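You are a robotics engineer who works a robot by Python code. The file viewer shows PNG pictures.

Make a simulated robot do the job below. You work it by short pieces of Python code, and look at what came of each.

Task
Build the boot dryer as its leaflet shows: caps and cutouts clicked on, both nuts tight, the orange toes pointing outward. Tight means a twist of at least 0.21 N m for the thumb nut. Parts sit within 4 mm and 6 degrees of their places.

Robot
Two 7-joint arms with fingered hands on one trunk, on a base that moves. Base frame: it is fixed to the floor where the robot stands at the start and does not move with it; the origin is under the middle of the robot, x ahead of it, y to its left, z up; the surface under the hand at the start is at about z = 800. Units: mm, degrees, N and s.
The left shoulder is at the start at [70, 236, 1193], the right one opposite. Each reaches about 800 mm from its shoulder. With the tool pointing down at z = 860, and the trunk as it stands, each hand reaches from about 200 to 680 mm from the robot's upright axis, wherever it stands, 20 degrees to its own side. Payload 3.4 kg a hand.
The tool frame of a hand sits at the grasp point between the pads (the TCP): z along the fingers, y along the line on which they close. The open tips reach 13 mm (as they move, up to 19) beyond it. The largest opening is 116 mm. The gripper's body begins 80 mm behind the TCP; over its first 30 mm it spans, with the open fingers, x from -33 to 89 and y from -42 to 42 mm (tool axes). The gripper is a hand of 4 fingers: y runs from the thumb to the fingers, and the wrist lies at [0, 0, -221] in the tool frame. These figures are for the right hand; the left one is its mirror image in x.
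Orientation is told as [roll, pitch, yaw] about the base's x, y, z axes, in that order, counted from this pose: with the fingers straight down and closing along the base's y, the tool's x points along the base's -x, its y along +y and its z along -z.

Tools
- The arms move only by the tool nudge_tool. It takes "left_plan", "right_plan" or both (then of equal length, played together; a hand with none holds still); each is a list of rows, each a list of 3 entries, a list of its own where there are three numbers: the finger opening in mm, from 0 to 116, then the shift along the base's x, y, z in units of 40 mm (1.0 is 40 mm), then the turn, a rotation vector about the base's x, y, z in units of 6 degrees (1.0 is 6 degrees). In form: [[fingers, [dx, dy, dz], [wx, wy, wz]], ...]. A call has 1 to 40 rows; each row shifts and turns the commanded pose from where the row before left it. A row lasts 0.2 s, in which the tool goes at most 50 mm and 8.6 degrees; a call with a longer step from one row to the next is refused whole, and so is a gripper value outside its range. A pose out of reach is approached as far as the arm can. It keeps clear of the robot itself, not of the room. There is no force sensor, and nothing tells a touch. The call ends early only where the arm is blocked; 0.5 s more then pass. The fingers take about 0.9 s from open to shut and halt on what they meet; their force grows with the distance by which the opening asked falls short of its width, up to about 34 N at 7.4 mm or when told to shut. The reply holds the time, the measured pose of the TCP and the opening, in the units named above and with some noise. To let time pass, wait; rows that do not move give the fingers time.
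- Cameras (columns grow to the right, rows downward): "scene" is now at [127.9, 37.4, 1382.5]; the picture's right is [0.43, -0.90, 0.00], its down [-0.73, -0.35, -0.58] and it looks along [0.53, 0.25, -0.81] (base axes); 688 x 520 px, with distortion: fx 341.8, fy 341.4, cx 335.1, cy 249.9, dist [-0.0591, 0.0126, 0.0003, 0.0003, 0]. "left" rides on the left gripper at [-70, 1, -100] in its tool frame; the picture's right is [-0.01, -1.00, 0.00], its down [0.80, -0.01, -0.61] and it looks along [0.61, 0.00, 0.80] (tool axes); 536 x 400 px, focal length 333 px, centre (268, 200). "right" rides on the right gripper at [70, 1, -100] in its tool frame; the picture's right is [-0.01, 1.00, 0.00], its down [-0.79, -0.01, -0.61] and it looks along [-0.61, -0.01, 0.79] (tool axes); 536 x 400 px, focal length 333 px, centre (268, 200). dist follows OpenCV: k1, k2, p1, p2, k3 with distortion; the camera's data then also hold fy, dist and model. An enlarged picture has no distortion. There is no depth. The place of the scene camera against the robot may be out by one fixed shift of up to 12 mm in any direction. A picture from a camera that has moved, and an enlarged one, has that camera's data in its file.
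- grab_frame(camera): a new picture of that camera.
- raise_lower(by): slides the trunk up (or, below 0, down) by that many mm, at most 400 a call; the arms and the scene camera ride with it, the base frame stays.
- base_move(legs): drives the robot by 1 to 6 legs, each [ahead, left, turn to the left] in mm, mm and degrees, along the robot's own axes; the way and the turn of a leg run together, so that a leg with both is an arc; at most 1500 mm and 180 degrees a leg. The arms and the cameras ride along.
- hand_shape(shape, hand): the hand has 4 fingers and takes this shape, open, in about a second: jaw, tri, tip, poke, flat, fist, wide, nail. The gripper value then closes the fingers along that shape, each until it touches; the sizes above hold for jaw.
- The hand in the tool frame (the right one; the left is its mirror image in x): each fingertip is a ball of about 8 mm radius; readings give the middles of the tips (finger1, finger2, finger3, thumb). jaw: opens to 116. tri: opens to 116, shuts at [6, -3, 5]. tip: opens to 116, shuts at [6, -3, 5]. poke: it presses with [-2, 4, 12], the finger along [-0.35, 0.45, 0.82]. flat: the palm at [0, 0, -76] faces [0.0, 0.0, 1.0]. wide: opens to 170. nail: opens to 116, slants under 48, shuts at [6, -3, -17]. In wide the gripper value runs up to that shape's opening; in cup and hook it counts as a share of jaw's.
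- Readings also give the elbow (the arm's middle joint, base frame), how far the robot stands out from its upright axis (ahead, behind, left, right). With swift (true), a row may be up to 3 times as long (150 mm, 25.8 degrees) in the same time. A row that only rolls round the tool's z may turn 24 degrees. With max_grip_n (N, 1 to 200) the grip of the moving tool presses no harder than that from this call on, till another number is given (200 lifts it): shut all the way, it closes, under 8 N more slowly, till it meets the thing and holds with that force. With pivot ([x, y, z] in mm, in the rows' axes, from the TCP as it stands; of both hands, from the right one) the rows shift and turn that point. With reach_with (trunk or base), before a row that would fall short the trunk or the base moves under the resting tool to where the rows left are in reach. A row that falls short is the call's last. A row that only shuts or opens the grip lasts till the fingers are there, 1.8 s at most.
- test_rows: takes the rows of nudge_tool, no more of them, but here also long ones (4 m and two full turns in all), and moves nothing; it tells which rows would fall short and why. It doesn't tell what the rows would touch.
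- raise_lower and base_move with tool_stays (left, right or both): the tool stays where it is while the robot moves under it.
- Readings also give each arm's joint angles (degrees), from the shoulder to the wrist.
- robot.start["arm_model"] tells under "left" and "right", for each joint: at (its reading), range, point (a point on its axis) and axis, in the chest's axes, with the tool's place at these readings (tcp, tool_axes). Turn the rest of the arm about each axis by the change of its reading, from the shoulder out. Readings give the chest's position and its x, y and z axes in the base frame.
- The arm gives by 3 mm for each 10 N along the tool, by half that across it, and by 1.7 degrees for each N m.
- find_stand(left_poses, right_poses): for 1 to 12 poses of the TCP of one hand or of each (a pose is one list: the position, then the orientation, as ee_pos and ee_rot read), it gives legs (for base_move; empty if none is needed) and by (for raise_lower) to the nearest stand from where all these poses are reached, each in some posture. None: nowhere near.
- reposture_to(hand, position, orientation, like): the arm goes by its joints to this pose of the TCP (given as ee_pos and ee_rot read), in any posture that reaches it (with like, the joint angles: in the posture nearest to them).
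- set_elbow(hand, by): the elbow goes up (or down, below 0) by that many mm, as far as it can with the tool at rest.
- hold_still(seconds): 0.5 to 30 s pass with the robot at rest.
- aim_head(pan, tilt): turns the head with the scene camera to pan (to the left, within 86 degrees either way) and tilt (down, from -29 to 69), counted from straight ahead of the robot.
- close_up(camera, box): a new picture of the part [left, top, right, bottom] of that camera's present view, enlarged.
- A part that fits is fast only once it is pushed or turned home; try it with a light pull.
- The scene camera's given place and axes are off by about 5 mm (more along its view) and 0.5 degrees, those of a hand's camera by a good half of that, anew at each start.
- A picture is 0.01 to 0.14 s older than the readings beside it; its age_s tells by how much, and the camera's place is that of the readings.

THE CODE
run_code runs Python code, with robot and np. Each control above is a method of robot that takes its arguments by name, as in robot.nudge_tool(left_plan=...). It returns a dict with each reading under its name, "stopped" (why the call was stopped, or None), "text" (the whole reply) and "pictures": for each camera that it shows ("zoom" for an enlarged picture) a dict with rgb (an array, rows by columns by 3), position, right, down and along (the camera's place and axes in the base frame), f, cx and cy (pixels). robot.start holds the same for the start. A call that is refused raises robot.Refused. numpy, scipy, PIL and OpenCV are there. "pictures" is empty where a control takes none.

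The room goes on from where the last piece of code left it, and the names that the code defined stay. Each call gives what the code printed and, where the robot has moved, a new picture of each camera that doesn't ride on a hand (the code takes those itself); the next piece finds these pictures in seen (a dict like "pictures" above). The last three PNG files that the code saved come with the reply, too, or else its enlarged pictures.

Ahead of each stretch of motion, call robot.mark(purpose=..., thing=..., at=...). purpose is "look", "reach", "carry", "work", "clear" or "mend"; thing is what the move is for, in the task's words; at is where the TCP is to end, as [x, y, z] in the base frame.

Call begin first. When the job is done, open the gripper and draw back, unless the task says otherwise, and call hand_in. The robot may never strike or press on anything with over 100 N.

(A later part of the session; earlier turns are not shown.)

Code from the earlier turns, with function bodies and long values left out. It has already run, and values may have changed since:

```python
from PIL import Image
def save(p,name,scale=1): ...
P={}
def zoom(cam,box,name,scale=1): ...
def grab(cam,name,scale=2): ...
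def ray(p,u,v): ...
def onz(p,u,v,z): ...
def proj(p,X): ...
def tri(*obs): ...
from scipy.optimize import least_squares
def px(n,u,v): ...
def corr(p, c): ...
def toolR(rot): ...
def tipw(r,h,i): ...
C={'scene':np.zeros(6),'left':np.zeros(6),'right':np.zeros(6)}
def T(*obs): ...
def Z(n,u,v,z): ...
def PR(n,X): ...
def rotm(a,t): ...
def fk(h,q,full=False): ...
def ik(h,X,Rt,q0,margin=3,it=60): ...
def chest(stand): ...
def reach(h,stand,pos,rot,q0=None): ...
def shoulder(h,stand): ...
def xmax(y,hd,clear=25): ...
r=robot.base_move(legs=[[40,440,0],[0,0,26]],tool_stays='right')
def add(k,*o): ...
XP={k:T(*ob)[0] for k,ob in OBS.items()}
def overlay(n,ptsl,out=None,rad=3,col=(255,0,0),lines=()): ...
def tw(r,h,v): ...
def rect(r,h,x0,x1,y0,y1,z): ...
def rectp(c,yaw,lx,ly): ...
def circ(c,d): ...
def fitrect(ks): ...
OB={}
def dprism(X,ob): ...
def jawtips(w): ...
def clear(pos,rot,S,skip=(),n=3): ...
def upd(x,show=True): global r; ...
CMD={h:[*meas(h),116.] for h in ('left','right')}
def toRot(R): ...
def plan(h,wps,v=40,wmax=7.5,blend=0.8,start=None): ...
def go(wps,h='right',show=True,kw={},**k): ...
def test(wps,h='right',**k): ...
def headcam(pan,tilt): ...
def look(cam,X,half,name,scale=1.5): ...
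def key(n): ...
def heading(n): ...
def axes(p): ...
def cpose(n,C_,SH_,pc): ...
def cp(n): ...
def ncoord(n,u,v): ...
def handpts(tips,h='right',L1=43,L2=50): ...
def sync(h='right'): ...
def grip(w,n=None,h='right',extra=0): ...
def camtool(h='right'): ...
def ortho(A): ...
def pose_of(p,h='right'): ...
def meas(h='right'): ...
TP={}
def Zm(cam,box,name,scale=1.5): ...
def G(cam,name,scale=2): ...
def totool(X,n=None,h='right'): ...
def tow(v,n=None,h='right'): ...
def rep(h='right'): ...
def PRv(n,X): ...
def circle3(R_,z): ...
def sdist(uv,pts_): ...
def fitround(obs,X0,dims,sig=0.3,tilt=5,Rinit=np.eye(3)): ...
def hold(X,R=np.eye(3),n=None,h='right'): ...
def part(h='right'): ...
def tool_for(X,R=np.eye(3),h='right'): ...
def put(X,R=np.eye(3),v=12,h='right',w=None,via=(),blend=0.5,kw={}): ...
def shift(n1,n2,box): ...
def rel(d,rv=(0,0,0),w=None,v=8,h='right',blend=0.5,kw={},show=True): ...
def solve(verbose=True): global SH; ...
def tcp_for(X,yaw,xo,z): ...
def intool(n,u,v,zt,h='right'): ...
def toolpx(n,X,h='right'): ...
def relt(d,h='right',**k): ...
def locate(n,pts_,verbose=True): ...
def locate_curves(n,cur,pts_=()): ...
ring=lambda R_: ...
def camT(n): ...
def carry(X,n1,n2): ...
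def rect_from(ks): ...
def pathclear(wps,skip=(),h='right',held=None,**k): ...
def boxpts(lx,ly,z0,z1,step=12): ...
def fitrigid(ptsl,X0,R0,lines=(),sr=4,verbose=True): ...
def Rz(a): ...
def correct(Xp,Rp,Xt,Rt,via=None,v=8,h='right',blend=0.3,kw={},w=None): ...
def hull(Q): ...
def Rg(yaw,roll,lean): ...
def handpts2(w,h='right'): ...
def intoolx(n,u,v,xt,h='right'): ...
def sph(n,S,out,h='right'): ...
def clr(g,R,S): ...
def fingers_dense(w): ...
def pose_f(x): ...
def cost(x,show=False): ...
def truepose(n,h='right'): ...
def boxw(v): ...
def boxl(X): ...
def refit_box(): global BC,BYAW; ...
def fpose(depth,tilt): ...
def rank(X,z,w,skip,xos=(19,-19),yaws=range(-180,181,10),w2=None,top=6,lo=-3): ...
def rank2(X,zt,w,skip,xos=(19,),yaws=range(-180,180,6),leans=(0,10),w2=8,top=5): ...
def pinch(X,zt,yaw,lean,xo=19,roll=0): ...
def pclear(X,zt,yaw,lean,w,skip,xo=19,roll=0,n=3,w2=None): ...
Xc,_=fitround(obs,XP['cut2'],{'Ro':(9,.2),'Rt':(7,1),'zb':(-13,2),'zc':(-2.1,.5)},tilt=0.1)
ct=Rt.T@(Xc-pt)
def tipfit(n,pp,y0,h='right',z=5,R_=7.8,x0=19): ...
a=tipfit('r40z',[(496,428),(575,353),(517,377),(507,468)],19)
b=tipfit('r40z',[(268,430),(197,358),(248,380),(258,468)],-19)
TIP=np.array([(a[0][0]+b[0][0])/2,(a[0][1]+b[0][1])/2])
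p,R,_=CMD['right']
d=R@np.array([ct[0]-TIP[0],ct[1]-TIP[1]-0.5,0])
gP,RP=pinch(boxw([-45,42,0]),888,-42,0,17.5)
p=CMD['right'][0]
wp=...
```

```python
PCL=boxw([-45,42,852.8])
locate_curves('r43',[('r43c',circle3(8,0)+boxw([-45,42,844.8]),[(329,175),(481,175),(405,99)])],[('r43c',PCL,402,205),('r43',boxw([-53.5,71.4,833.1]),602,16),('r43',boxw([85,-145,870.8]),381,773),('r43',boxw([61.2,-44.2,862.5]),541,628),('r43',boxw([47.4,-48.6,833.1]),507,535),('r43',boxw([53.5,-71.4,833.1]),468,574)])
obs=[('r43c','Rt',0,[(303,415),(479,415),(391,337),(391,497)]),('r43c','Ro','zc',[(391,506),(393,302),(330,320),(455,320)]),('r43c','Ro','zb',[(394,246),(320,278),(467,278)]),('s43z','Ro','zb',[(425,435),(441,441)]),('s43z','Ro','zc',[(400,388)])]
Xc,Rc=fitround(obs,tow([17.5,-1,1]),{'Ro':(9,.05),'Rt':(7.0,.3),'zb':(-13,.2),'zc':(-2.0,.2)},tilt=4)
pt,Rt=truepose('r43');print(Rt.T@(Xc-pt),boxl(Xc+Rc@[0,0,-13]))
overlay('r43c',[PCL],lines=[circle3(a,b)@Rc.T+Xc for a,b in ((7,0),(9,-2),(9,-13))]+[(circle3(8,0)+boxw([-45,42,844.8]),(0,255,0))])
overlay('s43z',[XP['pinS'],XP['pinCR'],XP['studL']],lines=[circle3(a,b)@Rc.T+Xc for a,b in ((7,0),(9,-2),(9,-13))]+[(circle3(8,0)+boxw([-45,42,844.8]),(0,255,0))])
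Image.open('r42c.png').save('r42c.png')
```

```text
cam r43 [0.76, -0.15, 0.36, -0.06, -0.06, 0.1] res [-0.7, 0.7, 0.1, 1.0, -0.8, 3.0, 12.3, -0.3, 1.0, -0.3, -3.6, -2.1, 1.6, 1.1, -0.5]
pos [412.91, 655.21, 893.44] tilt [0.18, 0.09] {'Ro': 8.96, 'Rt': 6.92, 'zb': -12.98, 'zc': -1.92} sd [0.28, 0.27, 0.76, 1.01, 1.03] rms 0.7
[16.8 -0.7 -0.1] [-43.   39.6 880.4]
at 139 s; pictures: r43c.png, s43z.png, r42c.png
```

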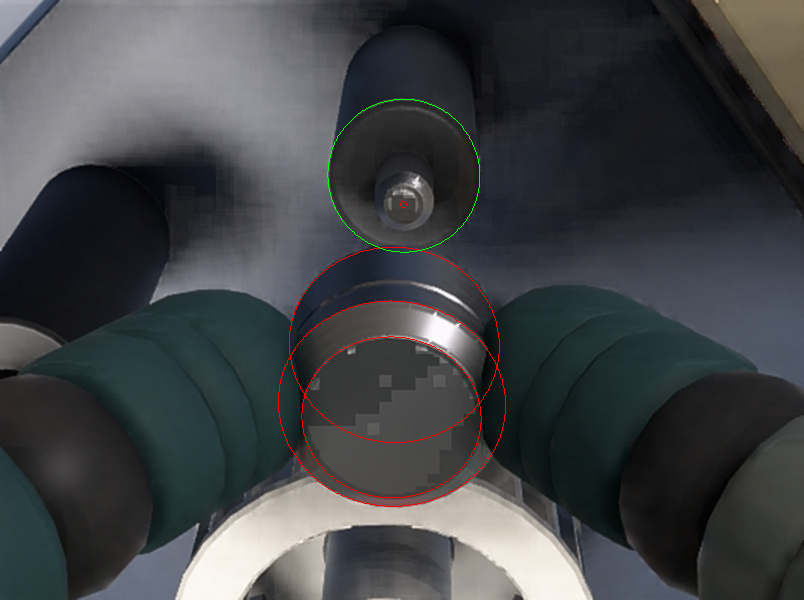

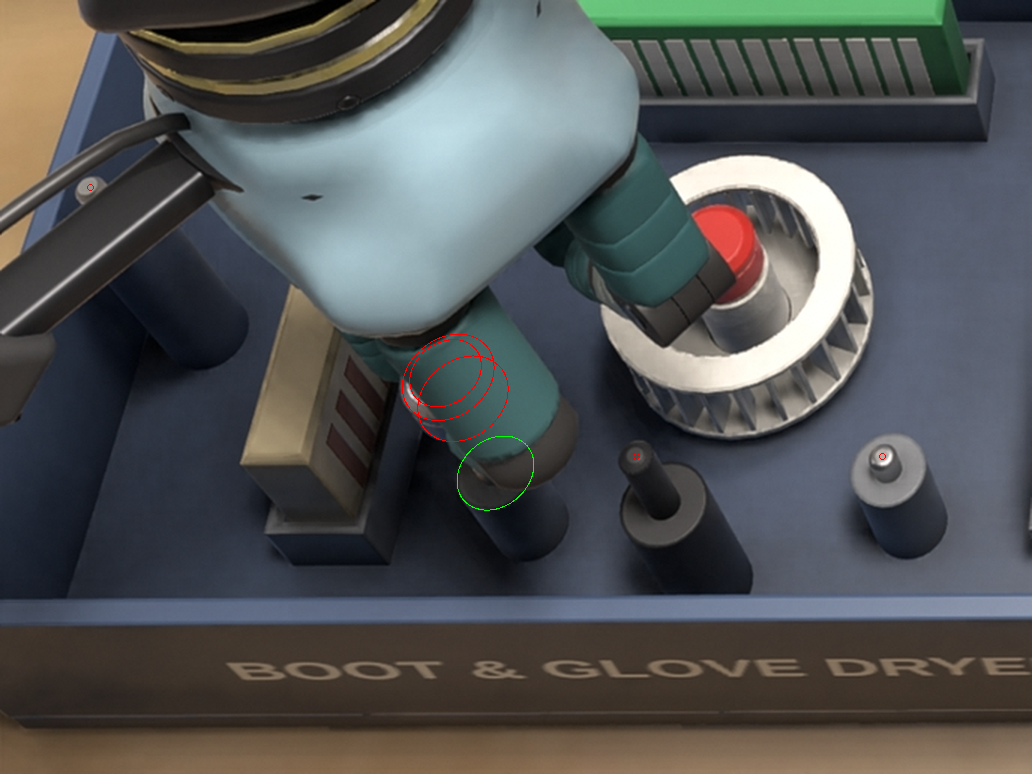

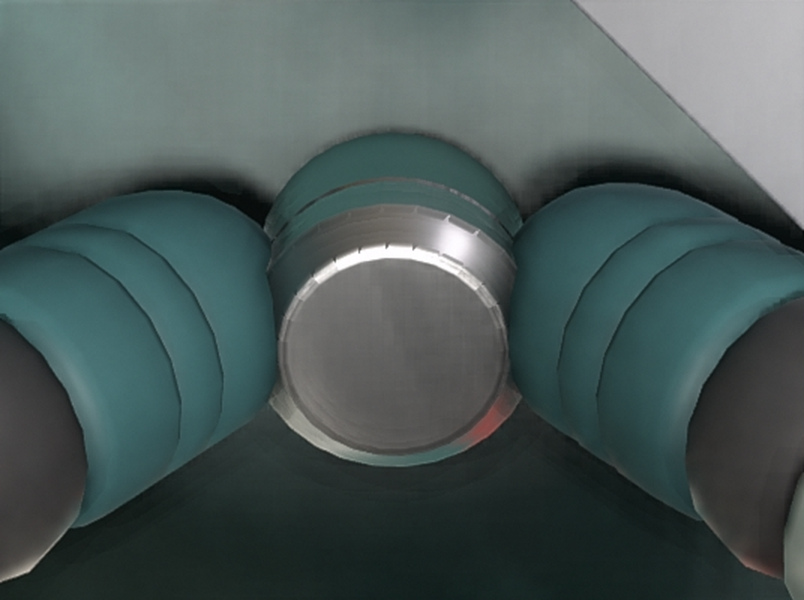

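```python
correct(Xc,np.eye(3),boxw([-45,42,861.8]),np.eye(3),via=11,v=3.5)
look('right',tow([19,0,18]),35,'r44c');look('scene',boxw([-35,35,870]),55,'s44z');G('right','r44')
print(shift('r43c','r44c',[310,330,475,500]),r['right_fingertips'])
```

```text
t 140.6 right [424.4 647.1 859.1] [-0.01, 0.7, -41.79] w 12.7 q [73, 7, -104, 76, 76, -70, 51] stopped None ["right joints allow a turn about the tool's z of: [120.0, -220.0]"]
  err [ 2.4 -1.4 -2.3] rows 7
((0, 1), 0.61) [[19.4, 14.0, 4.5], [-18.9, 5.9, 1.7], [-19.3, -4.8, 1.2], [18.1, -14.7, 3.8]]
at 141 s; pictures: scene, r44c.png, s44z.png, r44.png
```

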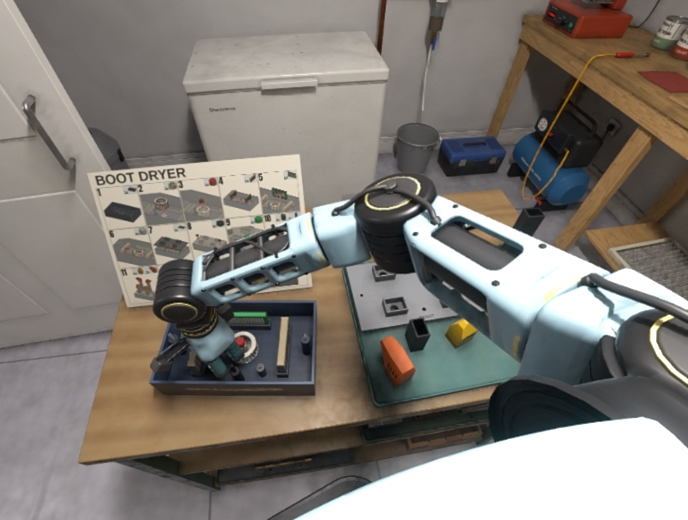

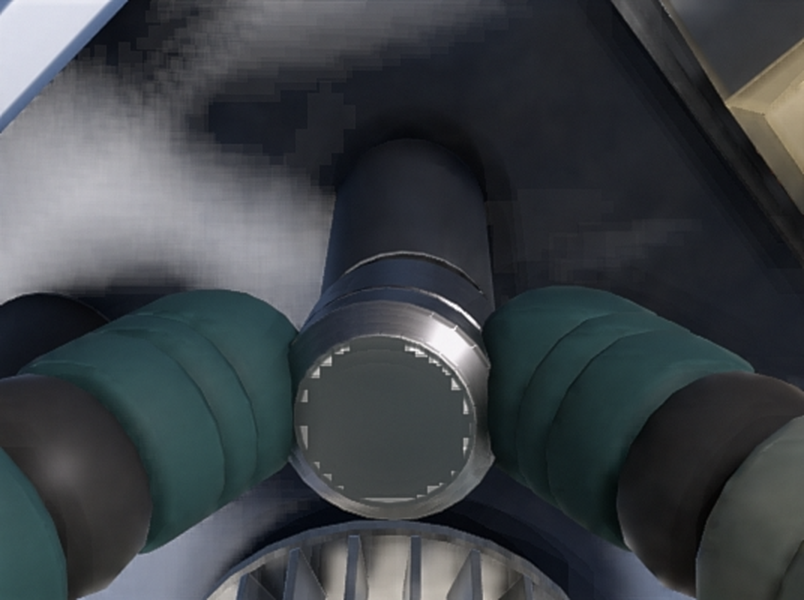

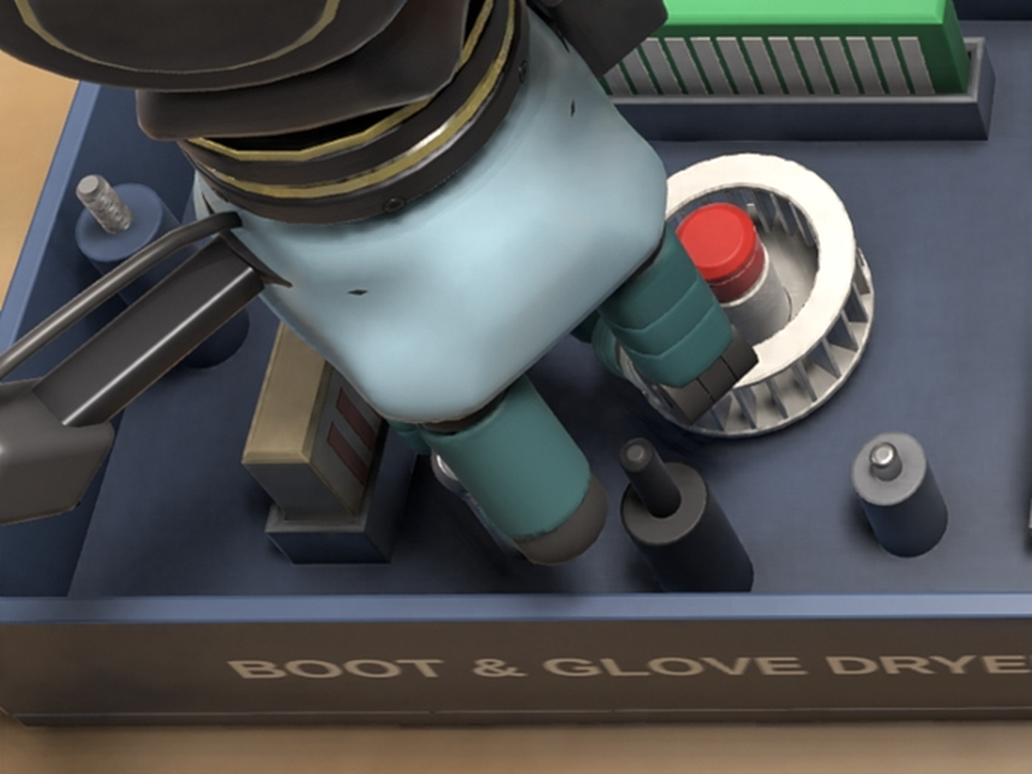

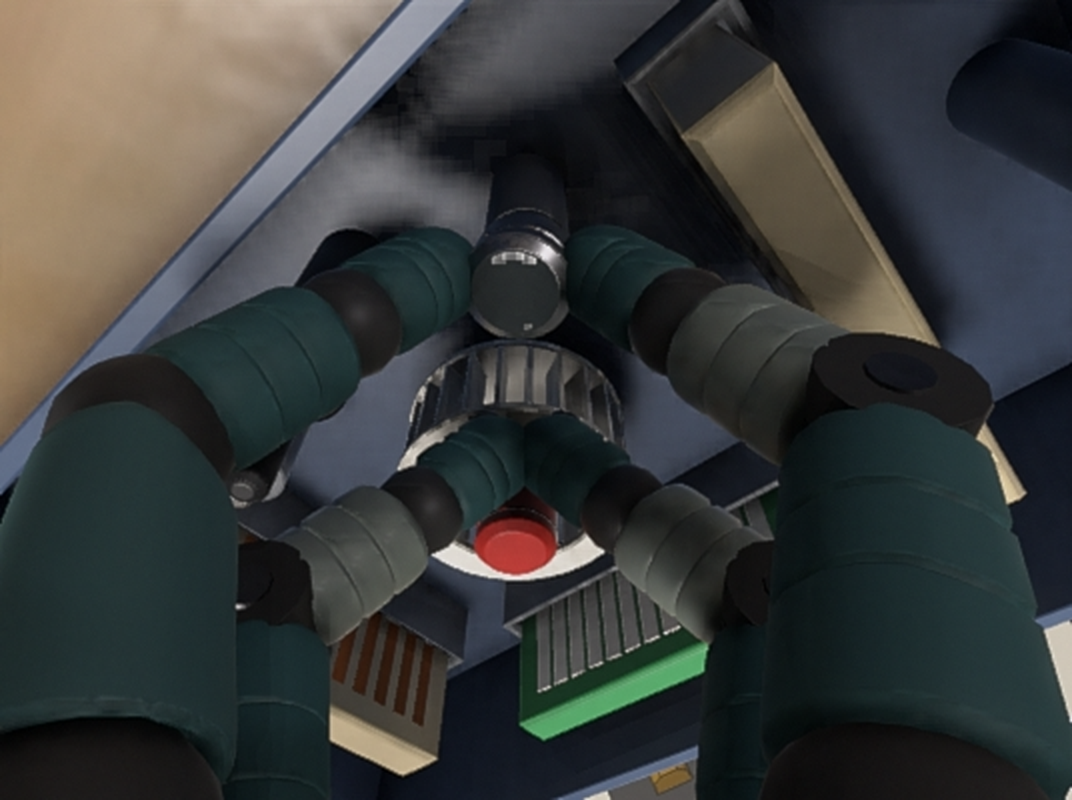

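```python
locate_curves('r44',[('r44c',circle3(8,0)+boxw([-45,42,813]),[(412,138),(360,156),(462,156)])],[('r44',boxw([-53.5,71.4,833.1]),614,61),('r44',boxw([-58,0,886.8]),246,489),('r44',boxw([61.2,-44.2,862.5]),544,740),('r44',boxw([47.4,-48.6,833.1]),503,627),('r44',boxw([0.4,0,860.3]),515,551),('r44',boxw([53.5,-71.4,833.1]),463,661)])
obs=[('r44c','Rt',0,[(295,420),(475,420),(385,335),(385,503)]),('r44c','Ro','zc',[(388,520),(390,300),(325,322),(455,320),(320,497),(460,492)]),('r44c','Ro','zb',[(396,252),(330,286),(470,278)]),('s44z','Ro','zb',[(465,502),(484,520)][:1]),('s44z','Ro','zc',[(432,460)])]
Xc2,Rc2=fitround(obs,tow([17.5,-1,1]),{'Ro':(9,.05),'Rt':(6.92,.05),'zb':(-13,.1),'zc':(-1.95,.1)},tilt=10)
pt,Rt=truepose('r44');print(pt,Rt.T@(Xc2-pt),boxl(Xc2),boxl(Xc2+Rc2@[0,0,-13]))
overlay('r44c',[PCL],lines=[circle3(a,b)@Rc2.T+Xc2 for a,b in ((6.9,0),(9,-2),(9,-13))]+[(circle3(8,0)+boxw([-45,42,z]),(0,255,0)) for z in (844.8,813)])
```

```text
cam r44 [-1.36, -0.06, -0.43, -0.08, -0.03, 0.06] res [-0.6, -0.3, 0.9, 9.2, 17.7, -1.5, -0.9, -0.3, -3.3, -0.2, 1.1, 2.3, -0.2, 0.5, 2.7]
pos [409.16, 657.24, 862.25] tilt [1.94, -7.69] {'Ro': 9.01, 'Rt': 6.92, 'zb': -13.02, 'zc': -1.9} sd [0.23, 0.22, 0.66, 0.87, 0.93] rms 1.65
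[423.3 646.1 859.5] [18.  -1.2 -2.6] [-46.8  41.5 862.2] [-45.   42.  849.4]
at 141 s; pictures: r44c.png
```

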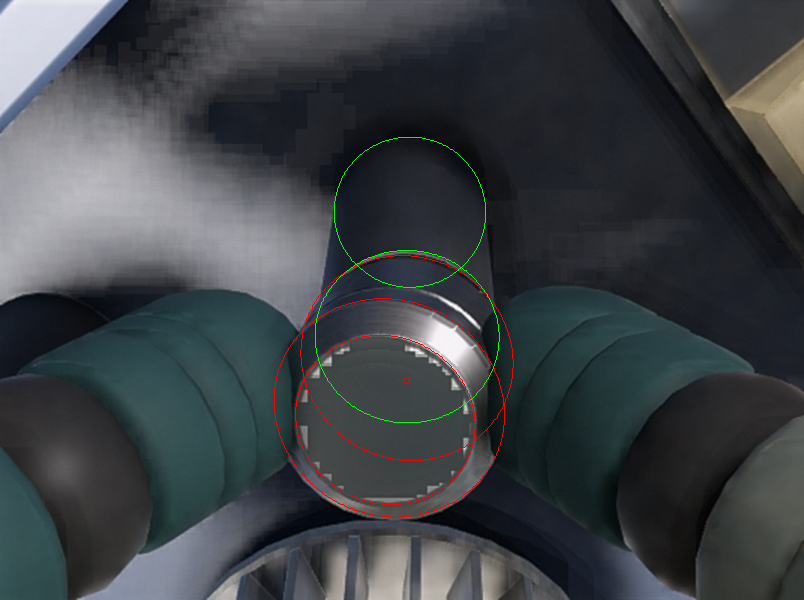

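```python
robot.mark(purpose='work',thing='cutout',at=[424.3,646.4,855])
p=CMD['right'][0]
go([(p+[1.2,0.3,0],None,None,2),(p+[1.2,0.3,-3.5],None,None,2)],blend=0.3)
look('right',tow([19,0,18]),35,'r45c');look('scene',boxw([-35,35,870]),55,'s45z');G('right','r45');print(r['right_fingertips'])
```

```text
t 141.7 right [424.  647.2 858.1] [0.13, 0.65, -41.64] w 12.2 q [73, 6, -105, 75, 78, -69, 50] stopped None ["right joints allow a turn about the tool's z of: [150.0, -220.0]"]
  err [ 0.8 -1.5  0.2] rows 4
[[18.6, 12.7, 4.6], [-18.9, 5.9, 1.7], [-19.3, -4.8, 1.2], [18.1, -14.7, 3.8]]
at 142 s; pictures: scene, r45c.png, s45z.png, r45.png
```

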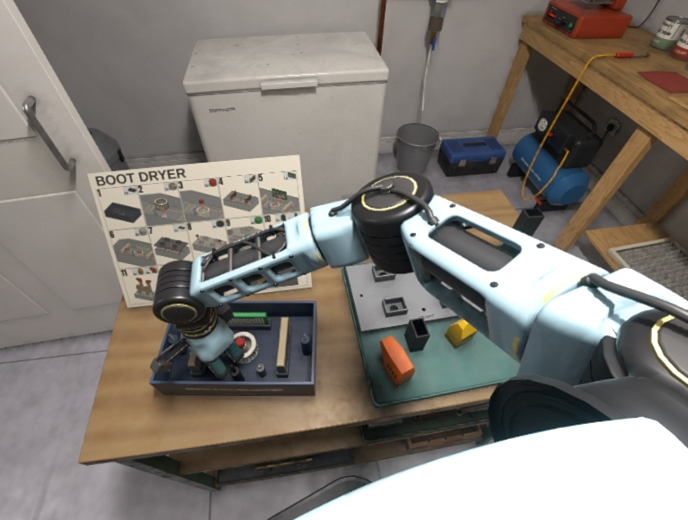

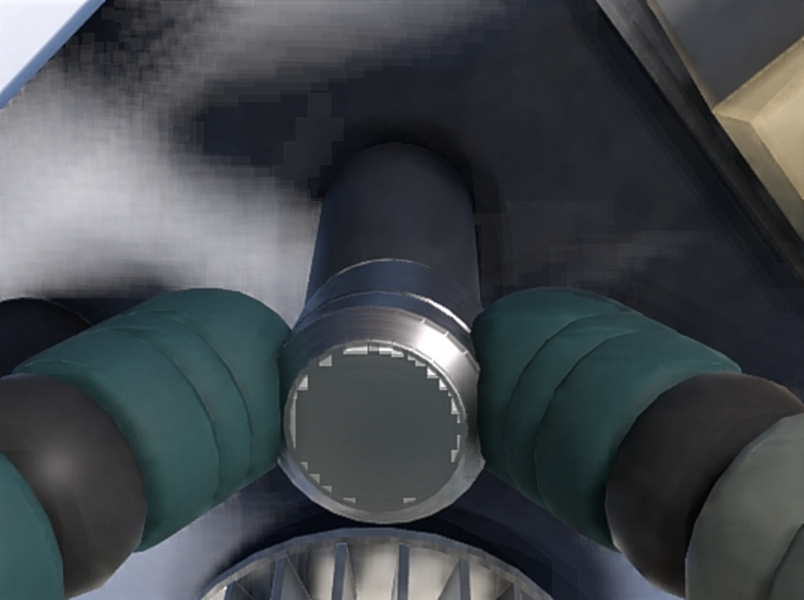

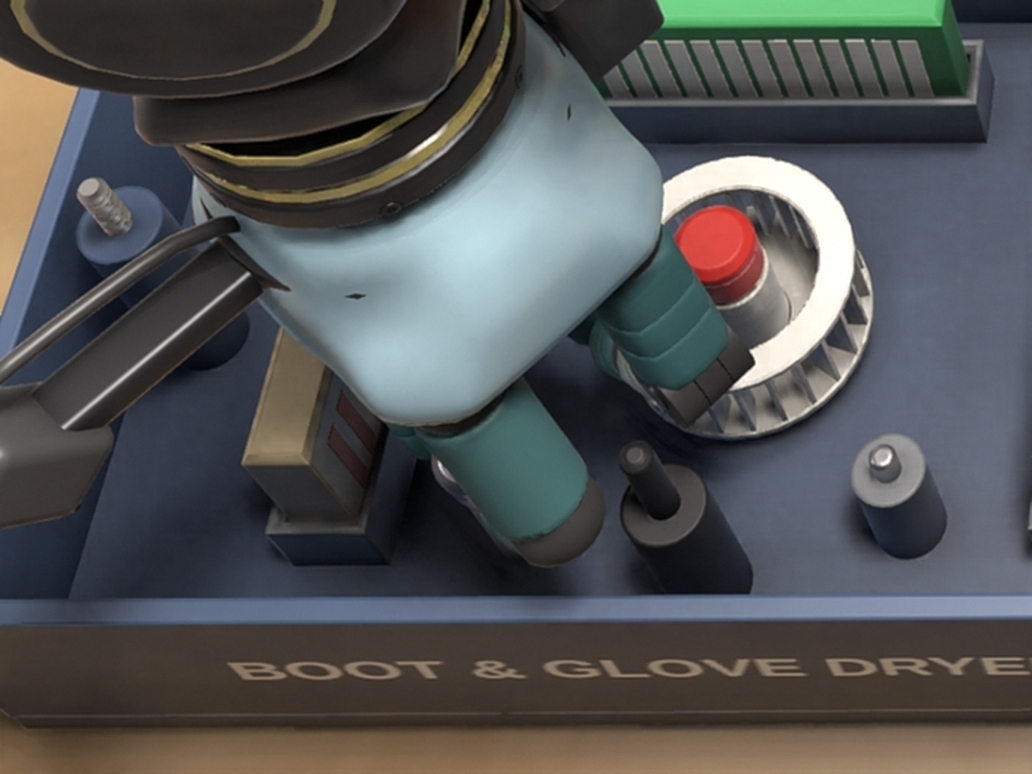

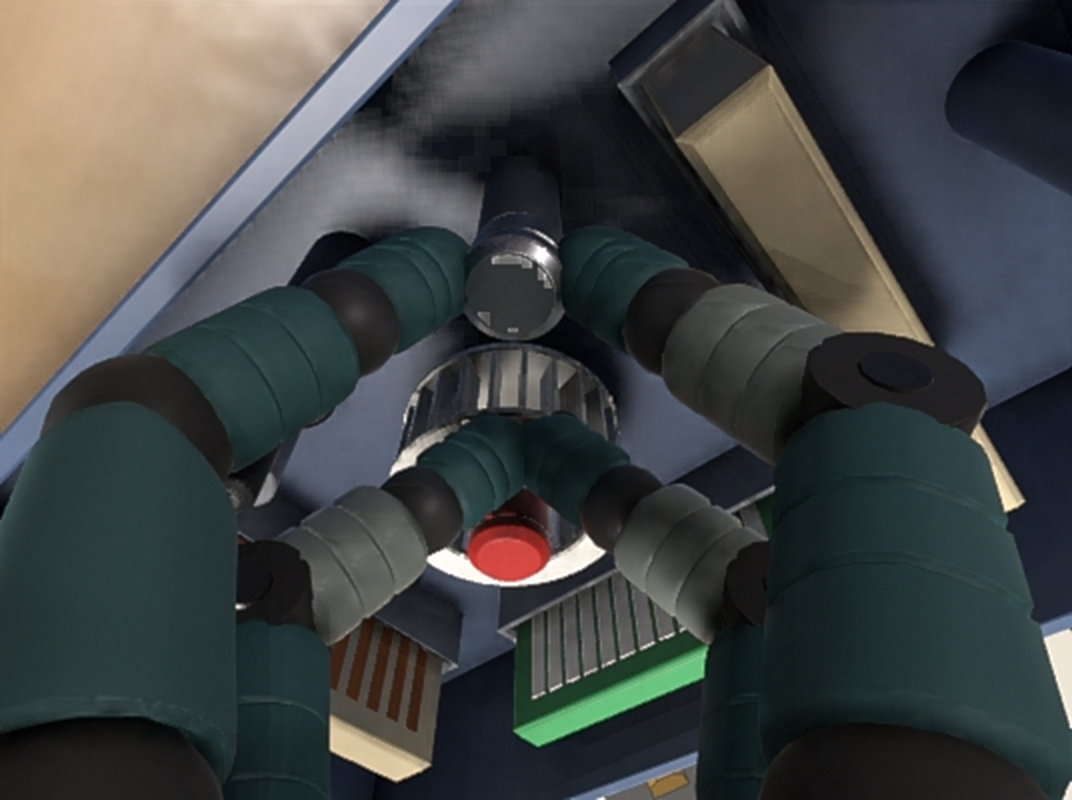

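```python
robot.mark(purpose='mend',thing='cutout',at=[424.3,646.4,860])
upd(robot.nudge_tool(right_plan=[[8,[-0.4/40,-0.3/40,2/40],[0,0,0]],[26,[0,0,0],[0,0,0]],[26,[0,0,0],[0,0,0]]],max_grip_n=200),False)
CMD['right'][0]=CMD['right'][0]+[-0.4,-0.3,2];CMD['right'][2]=26;rep();print(r['right_fingertips'])
look('right',tow([19,0,18]),35,'r46c');look('scene',boxw([-35,35,870]),55,'s46z');G('right','r46')
```

```text
t 143.6 right [424.8 647.7 858.5] [0.16, 0.55, -41.66] w 26.0 q [74, 6, -105, 76, 77, -69, 51] stopped None ["right joints allow a turn about the tool's z of: [120.0, -220.0]"]
[[19.8, 21.1, 5.3], [-19.7, 19.8, 4.4], [-18.3, -21.3, 4.8], [18.2, -21.5, 4.6]]
at 144 s; pictures: scene, r46c.png, s46z.png, r46.png
```

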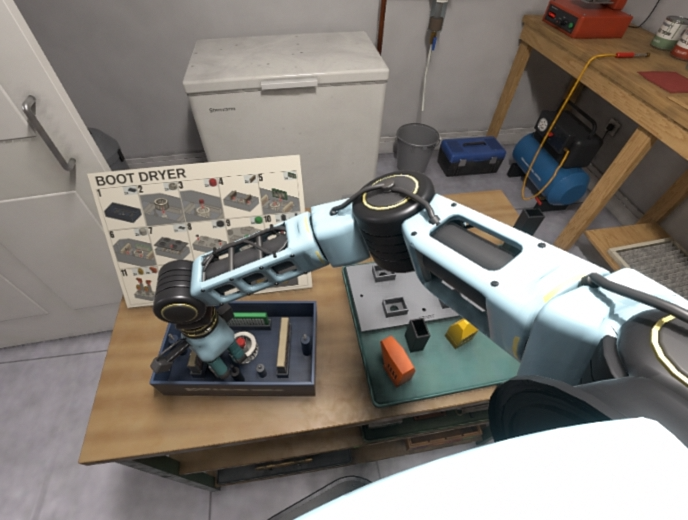

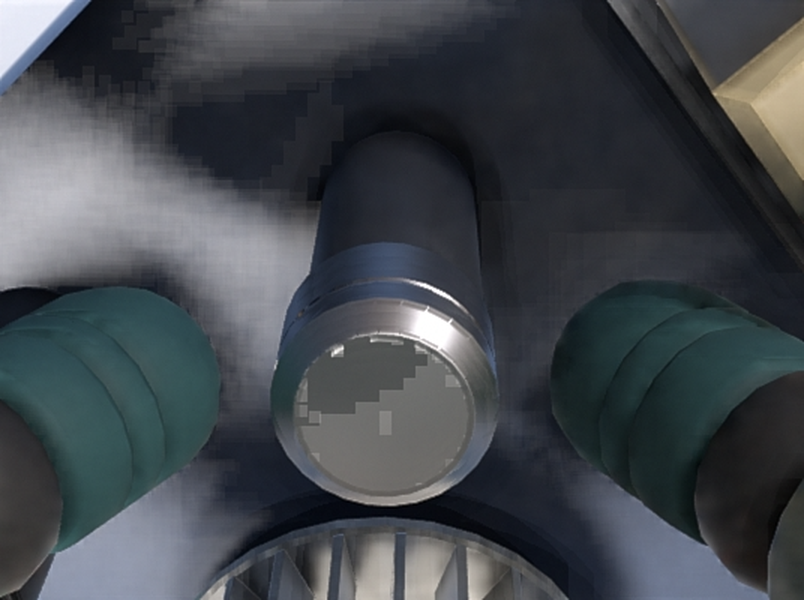

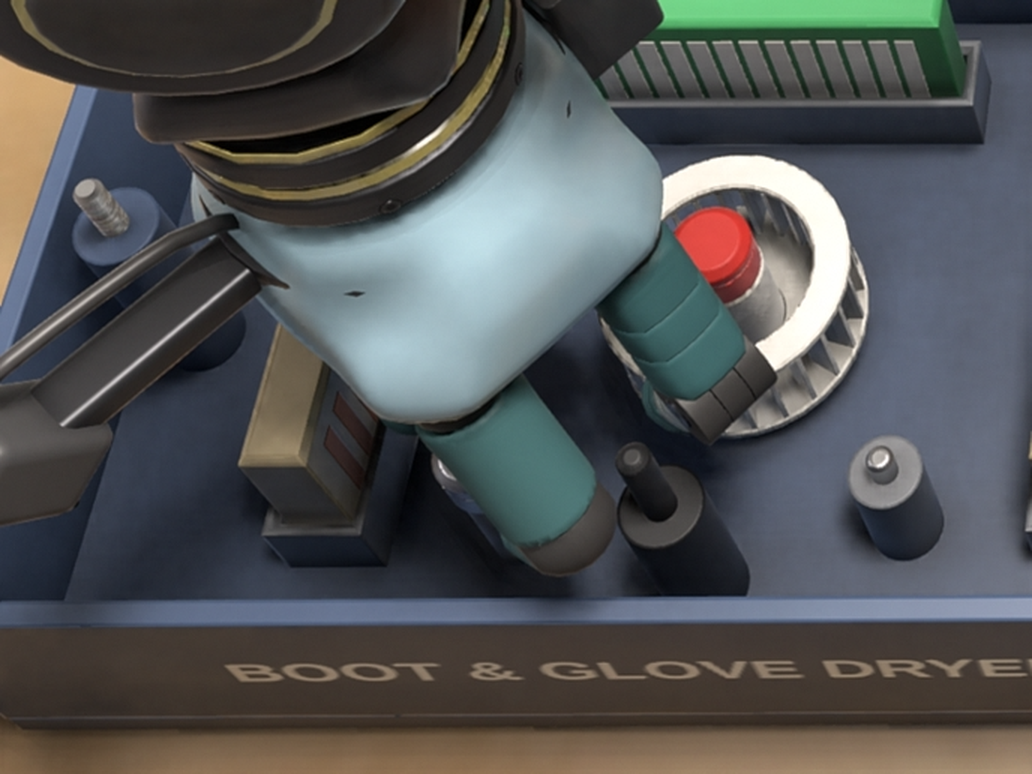

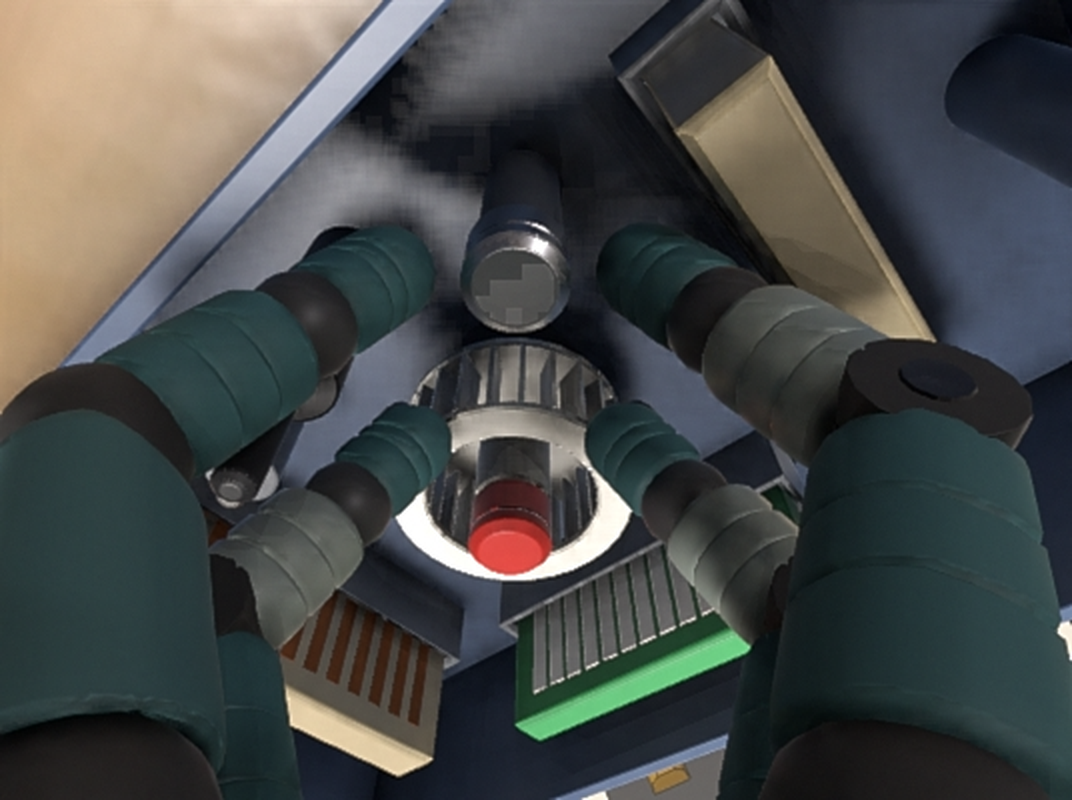

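```python
overlay('s46z',[XP[k] for k in ('pinS','pinCR','studL','slotL_FL','slotL_FR','slotF_FR')])
locate_curves('r46',[('r46c',circle3(8,0)+boxw([-45,42,813]),[(400,130),(348,150),(450,150)])],[('r46',boxw([-58,0,886.8]),231,489),('r46',boxw([61.2,-44.2,862.5]),540,742),('r46',boxw([47.4,-48.6,833.1]),500,627),('r46',boxw([0.4,0,860.3]),510,550),('r46',boxw([53.5,-71.4,833.1]),459,661),('r46',boxw([-50,75.2,862.5]),677,131),('r46',boxw([-50,89.2,862.5]),770,55)])
obs=[('r46c','Rt',0,[(296,415),(473,415),(385,333),(385,496)]),('r46c','Ro','zc',[(385,506),(386,298),(272,400),(499,402)]),('r46c','Ro','zb',[(392,242),(325,268),(460,272)]),('s46z','Ro','zb',[(466,511)]),('s46z','Ro','zc',[(431,466)])]
Xc2,Rc2=fitround(obs,tow([17.5,-1,1]),{'Ro':(9,.05),'Rt':(6.92,.05),'zb':(-13,.1),'zc':(-1.95,.1)},tilt=10)
pt,Rt=truepose('r46');print(pt,Rt.T@(Xc2-pt),boxl(Xc2),boxl(Xc2+Rc2@[0,0,-13]))
overlay('r46c',[PCL],lines=[circle3(a,b)@Rc2.T+Xc2 for a,b in ((6.9,0),(9,-2),(9,-13))]+[(circle3(8,0)+boxw([-45,42,z]),(0,255,0)) for z in (844.8,813)])
```

```text
cam r46 [-0.01, 0.02, -0.24, -0.24, -0.32, -0.02] res [2.3, -0.1, 2.8, 0.9, -0.1, -1.6, -6.0, -1.7, -0.1, 0.6, 0.4, 0.0, 1.3, -0.0, -1.3, 0.8, -1.2]
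pos [410.77, 657.68, 859.68] tilt [0.37, -1.79] {'Ro': 8.99, 'Rt': 6.92, 'zb': -13.01, 'zc': -1.93} sd [0.2, 0.2, 0.55, 0.92, 0.84] rms 0.68
[424.5 647.1 859. ] [17.3 -1.3 -0.6] [-45.2  42.  859.7] [-44.8  42.1 846.7]
at 144 s; pictures: s46z.png, r46c.png
```

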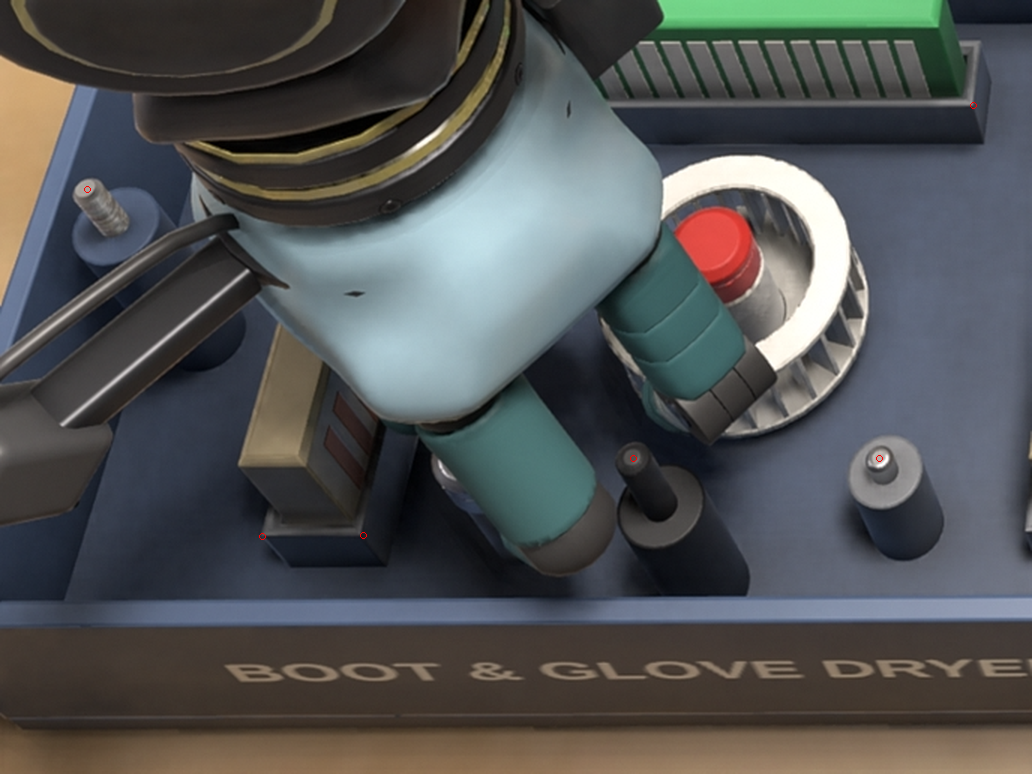

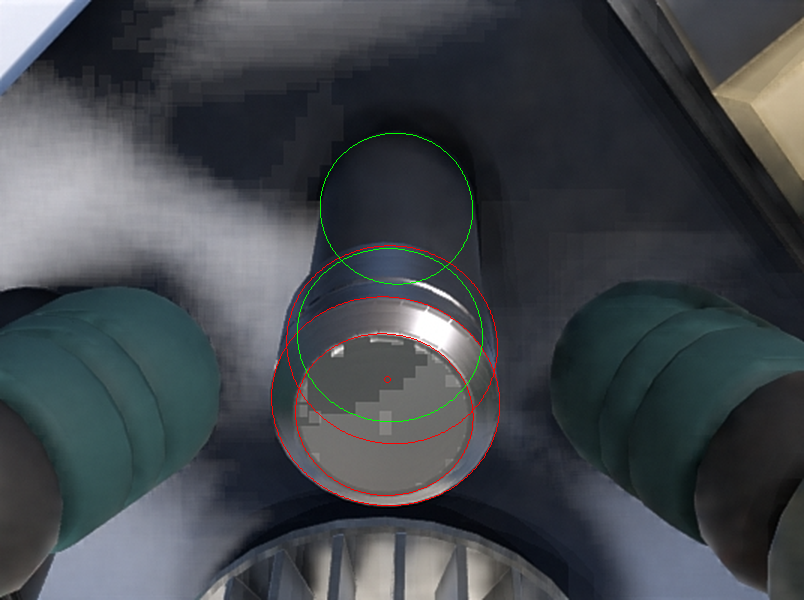

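```python
robot.mark(purpose='work',thing='cutout',at=[424.5,647,857])
upd(robot.nudge_tool(right_plan=[[22,[0,0,1.3/40],[0,0,0]],[8,[0,0,0],[0,0,0]]],max_grip_n=20),False)
CMD['right'][0]=CMD['right'][0]+[0,0,1.3];CMD['right'][2]=8;rep();print(r['right_fingertips'])
look('right',tow([19,0,18]),35,'r47c')
rel([0,0,-8],v=2.5,blend=0.3);print(r['right_fingertips'])
look('right',tow([19,0,18]),35,'r48c');look('scene',boxw([-35,35,870]),55,'s48z');G('right','r48')
```

```text
t 144.9 right [426.7 648.1 860.3] [0.2, 0.59, -41.72] w 13.6 q [74, 6, -105, 76, 78, -70, 51] stopped None ["right joints allow a turn about the tool's z of: [120.0, -220.0]"]
[[19.6, 13.4, 3.9], [-18.7, 5.1, 0.9], [-19.0, -7.3, 0.5], [19.4, -14.5, 3.5]]
t 146.3 right [423.3 647.7 856.4] [0.22, 0.84, -41.7] w 13.8 q [73, 6, -105, 75, 77, -69, 50] stopped None ["right joints allow a turn about the tool's z of: [150.0, -220.0]"]
  err [ 0.5 -0.7  3.2] rows 5
[[19.6, 13.4, 3.9], [-18.6, 3.1, 0.5], [-19.0, -7.3, 0.5], [19.7, -13.9, 3.2]]
at 146 s; pictures: scene, r48c.png, s48z.png, r48.png
```

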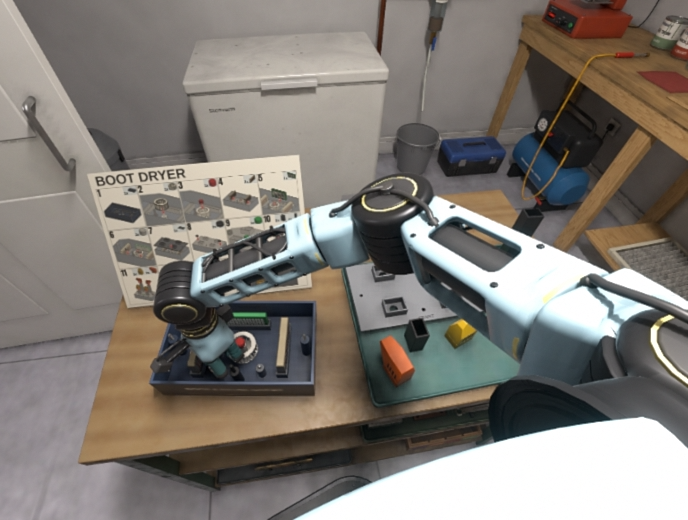

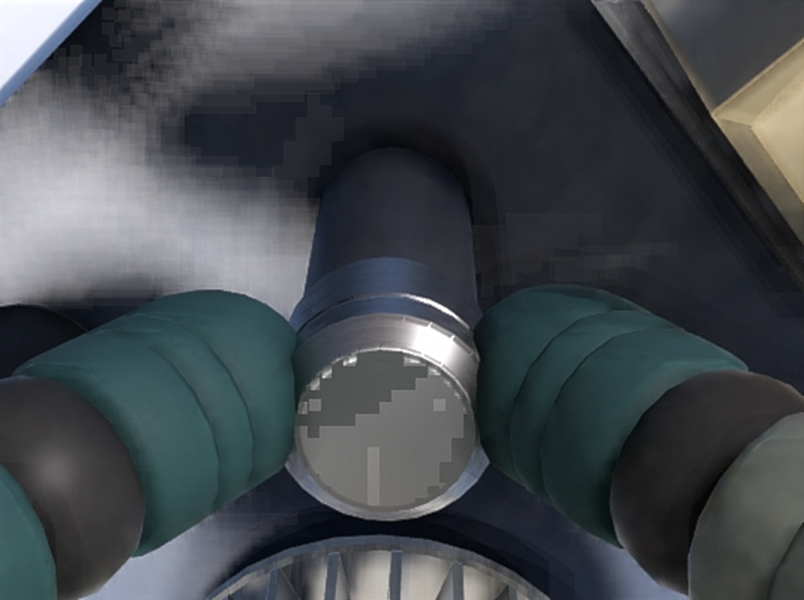

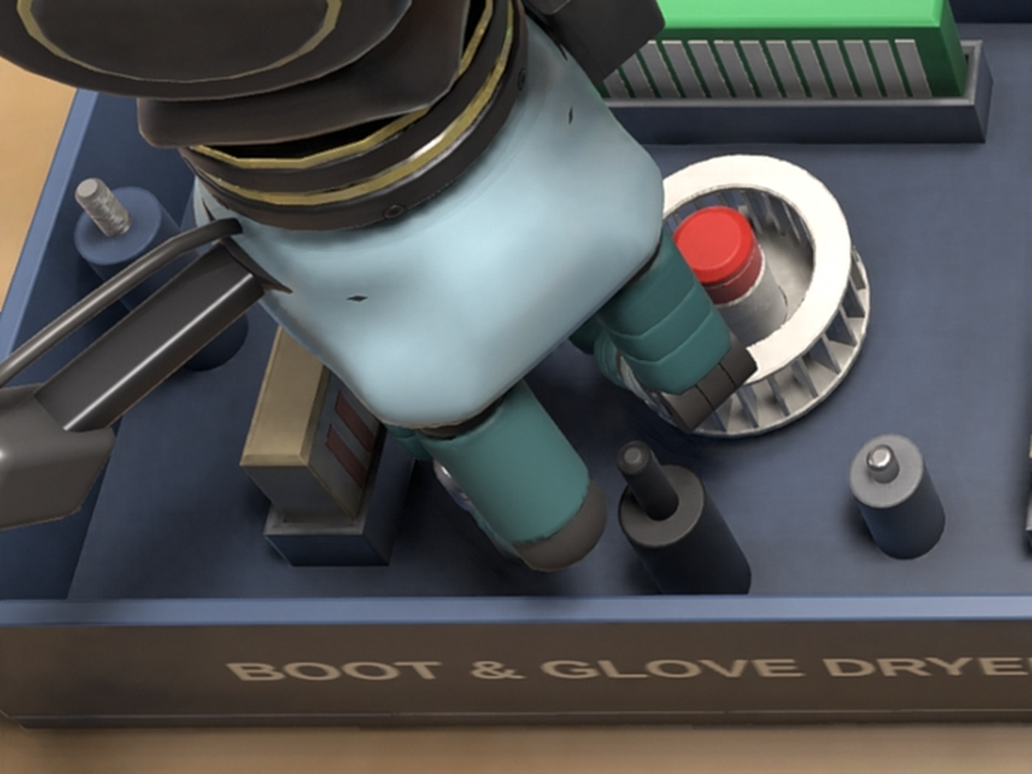

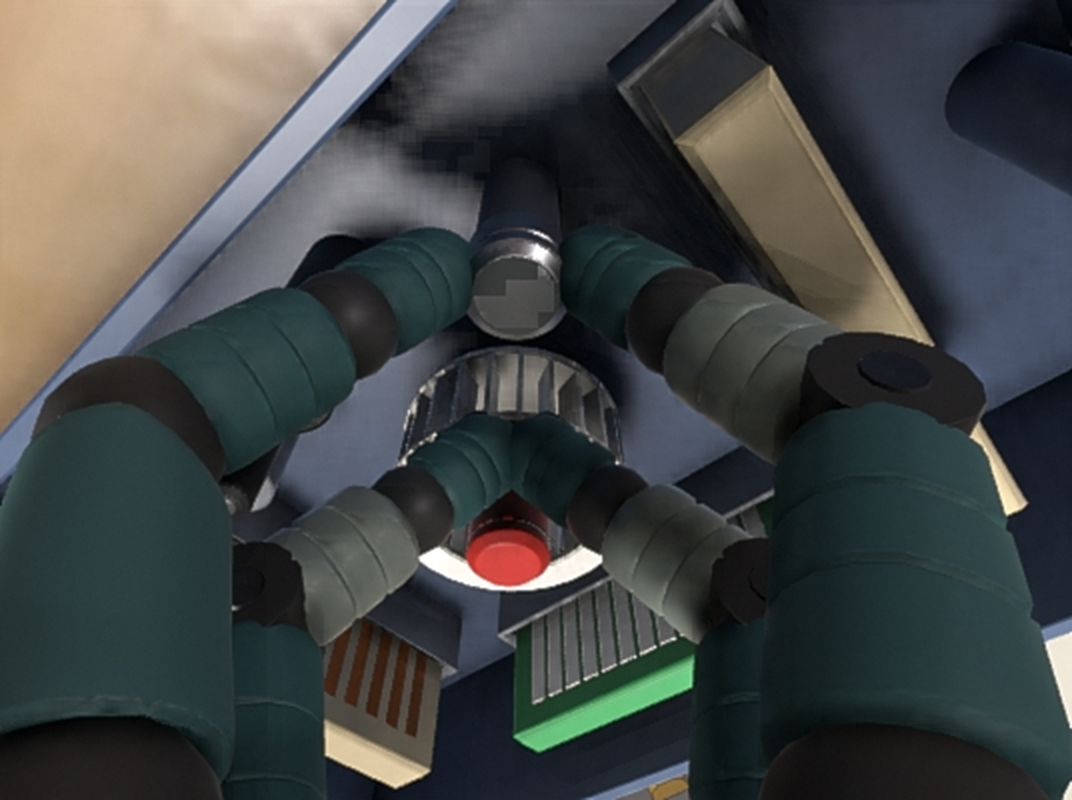

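```python
p=CMD['right'][0]
go([(p+[0,0,4.5],None,None,3),(p+[0,0,12],None,None,2)],blend=0.3,kw={'max_grip_n':3});print(r['right_fingertips'])
look('right',tow([19,0,18]),35,'r49c');look('scene',boxw([-35,35,870]),55,'s49z');G('right','r49')
```

```text
t 148.4 right [424.8 647.5 864.4] [0.18, 0.51, -41.8] w 11.7 q [74, 7, -105, 77, 77, -70, 51] stopped None ["right joints allow a turn about the tool's z of: [120.0, -220.0]"]
  err [ 2.1 -0.9 -0.8] rows 7
[[19.6, 13.4, 3.9], [-18.0, 6.1, 3.8], [-19.2, -10.9, 2.6], [18.6, -14.2, 3.3]]
at 148 s; pictures: scene, r49c.png, s49z.png, r49.png
```

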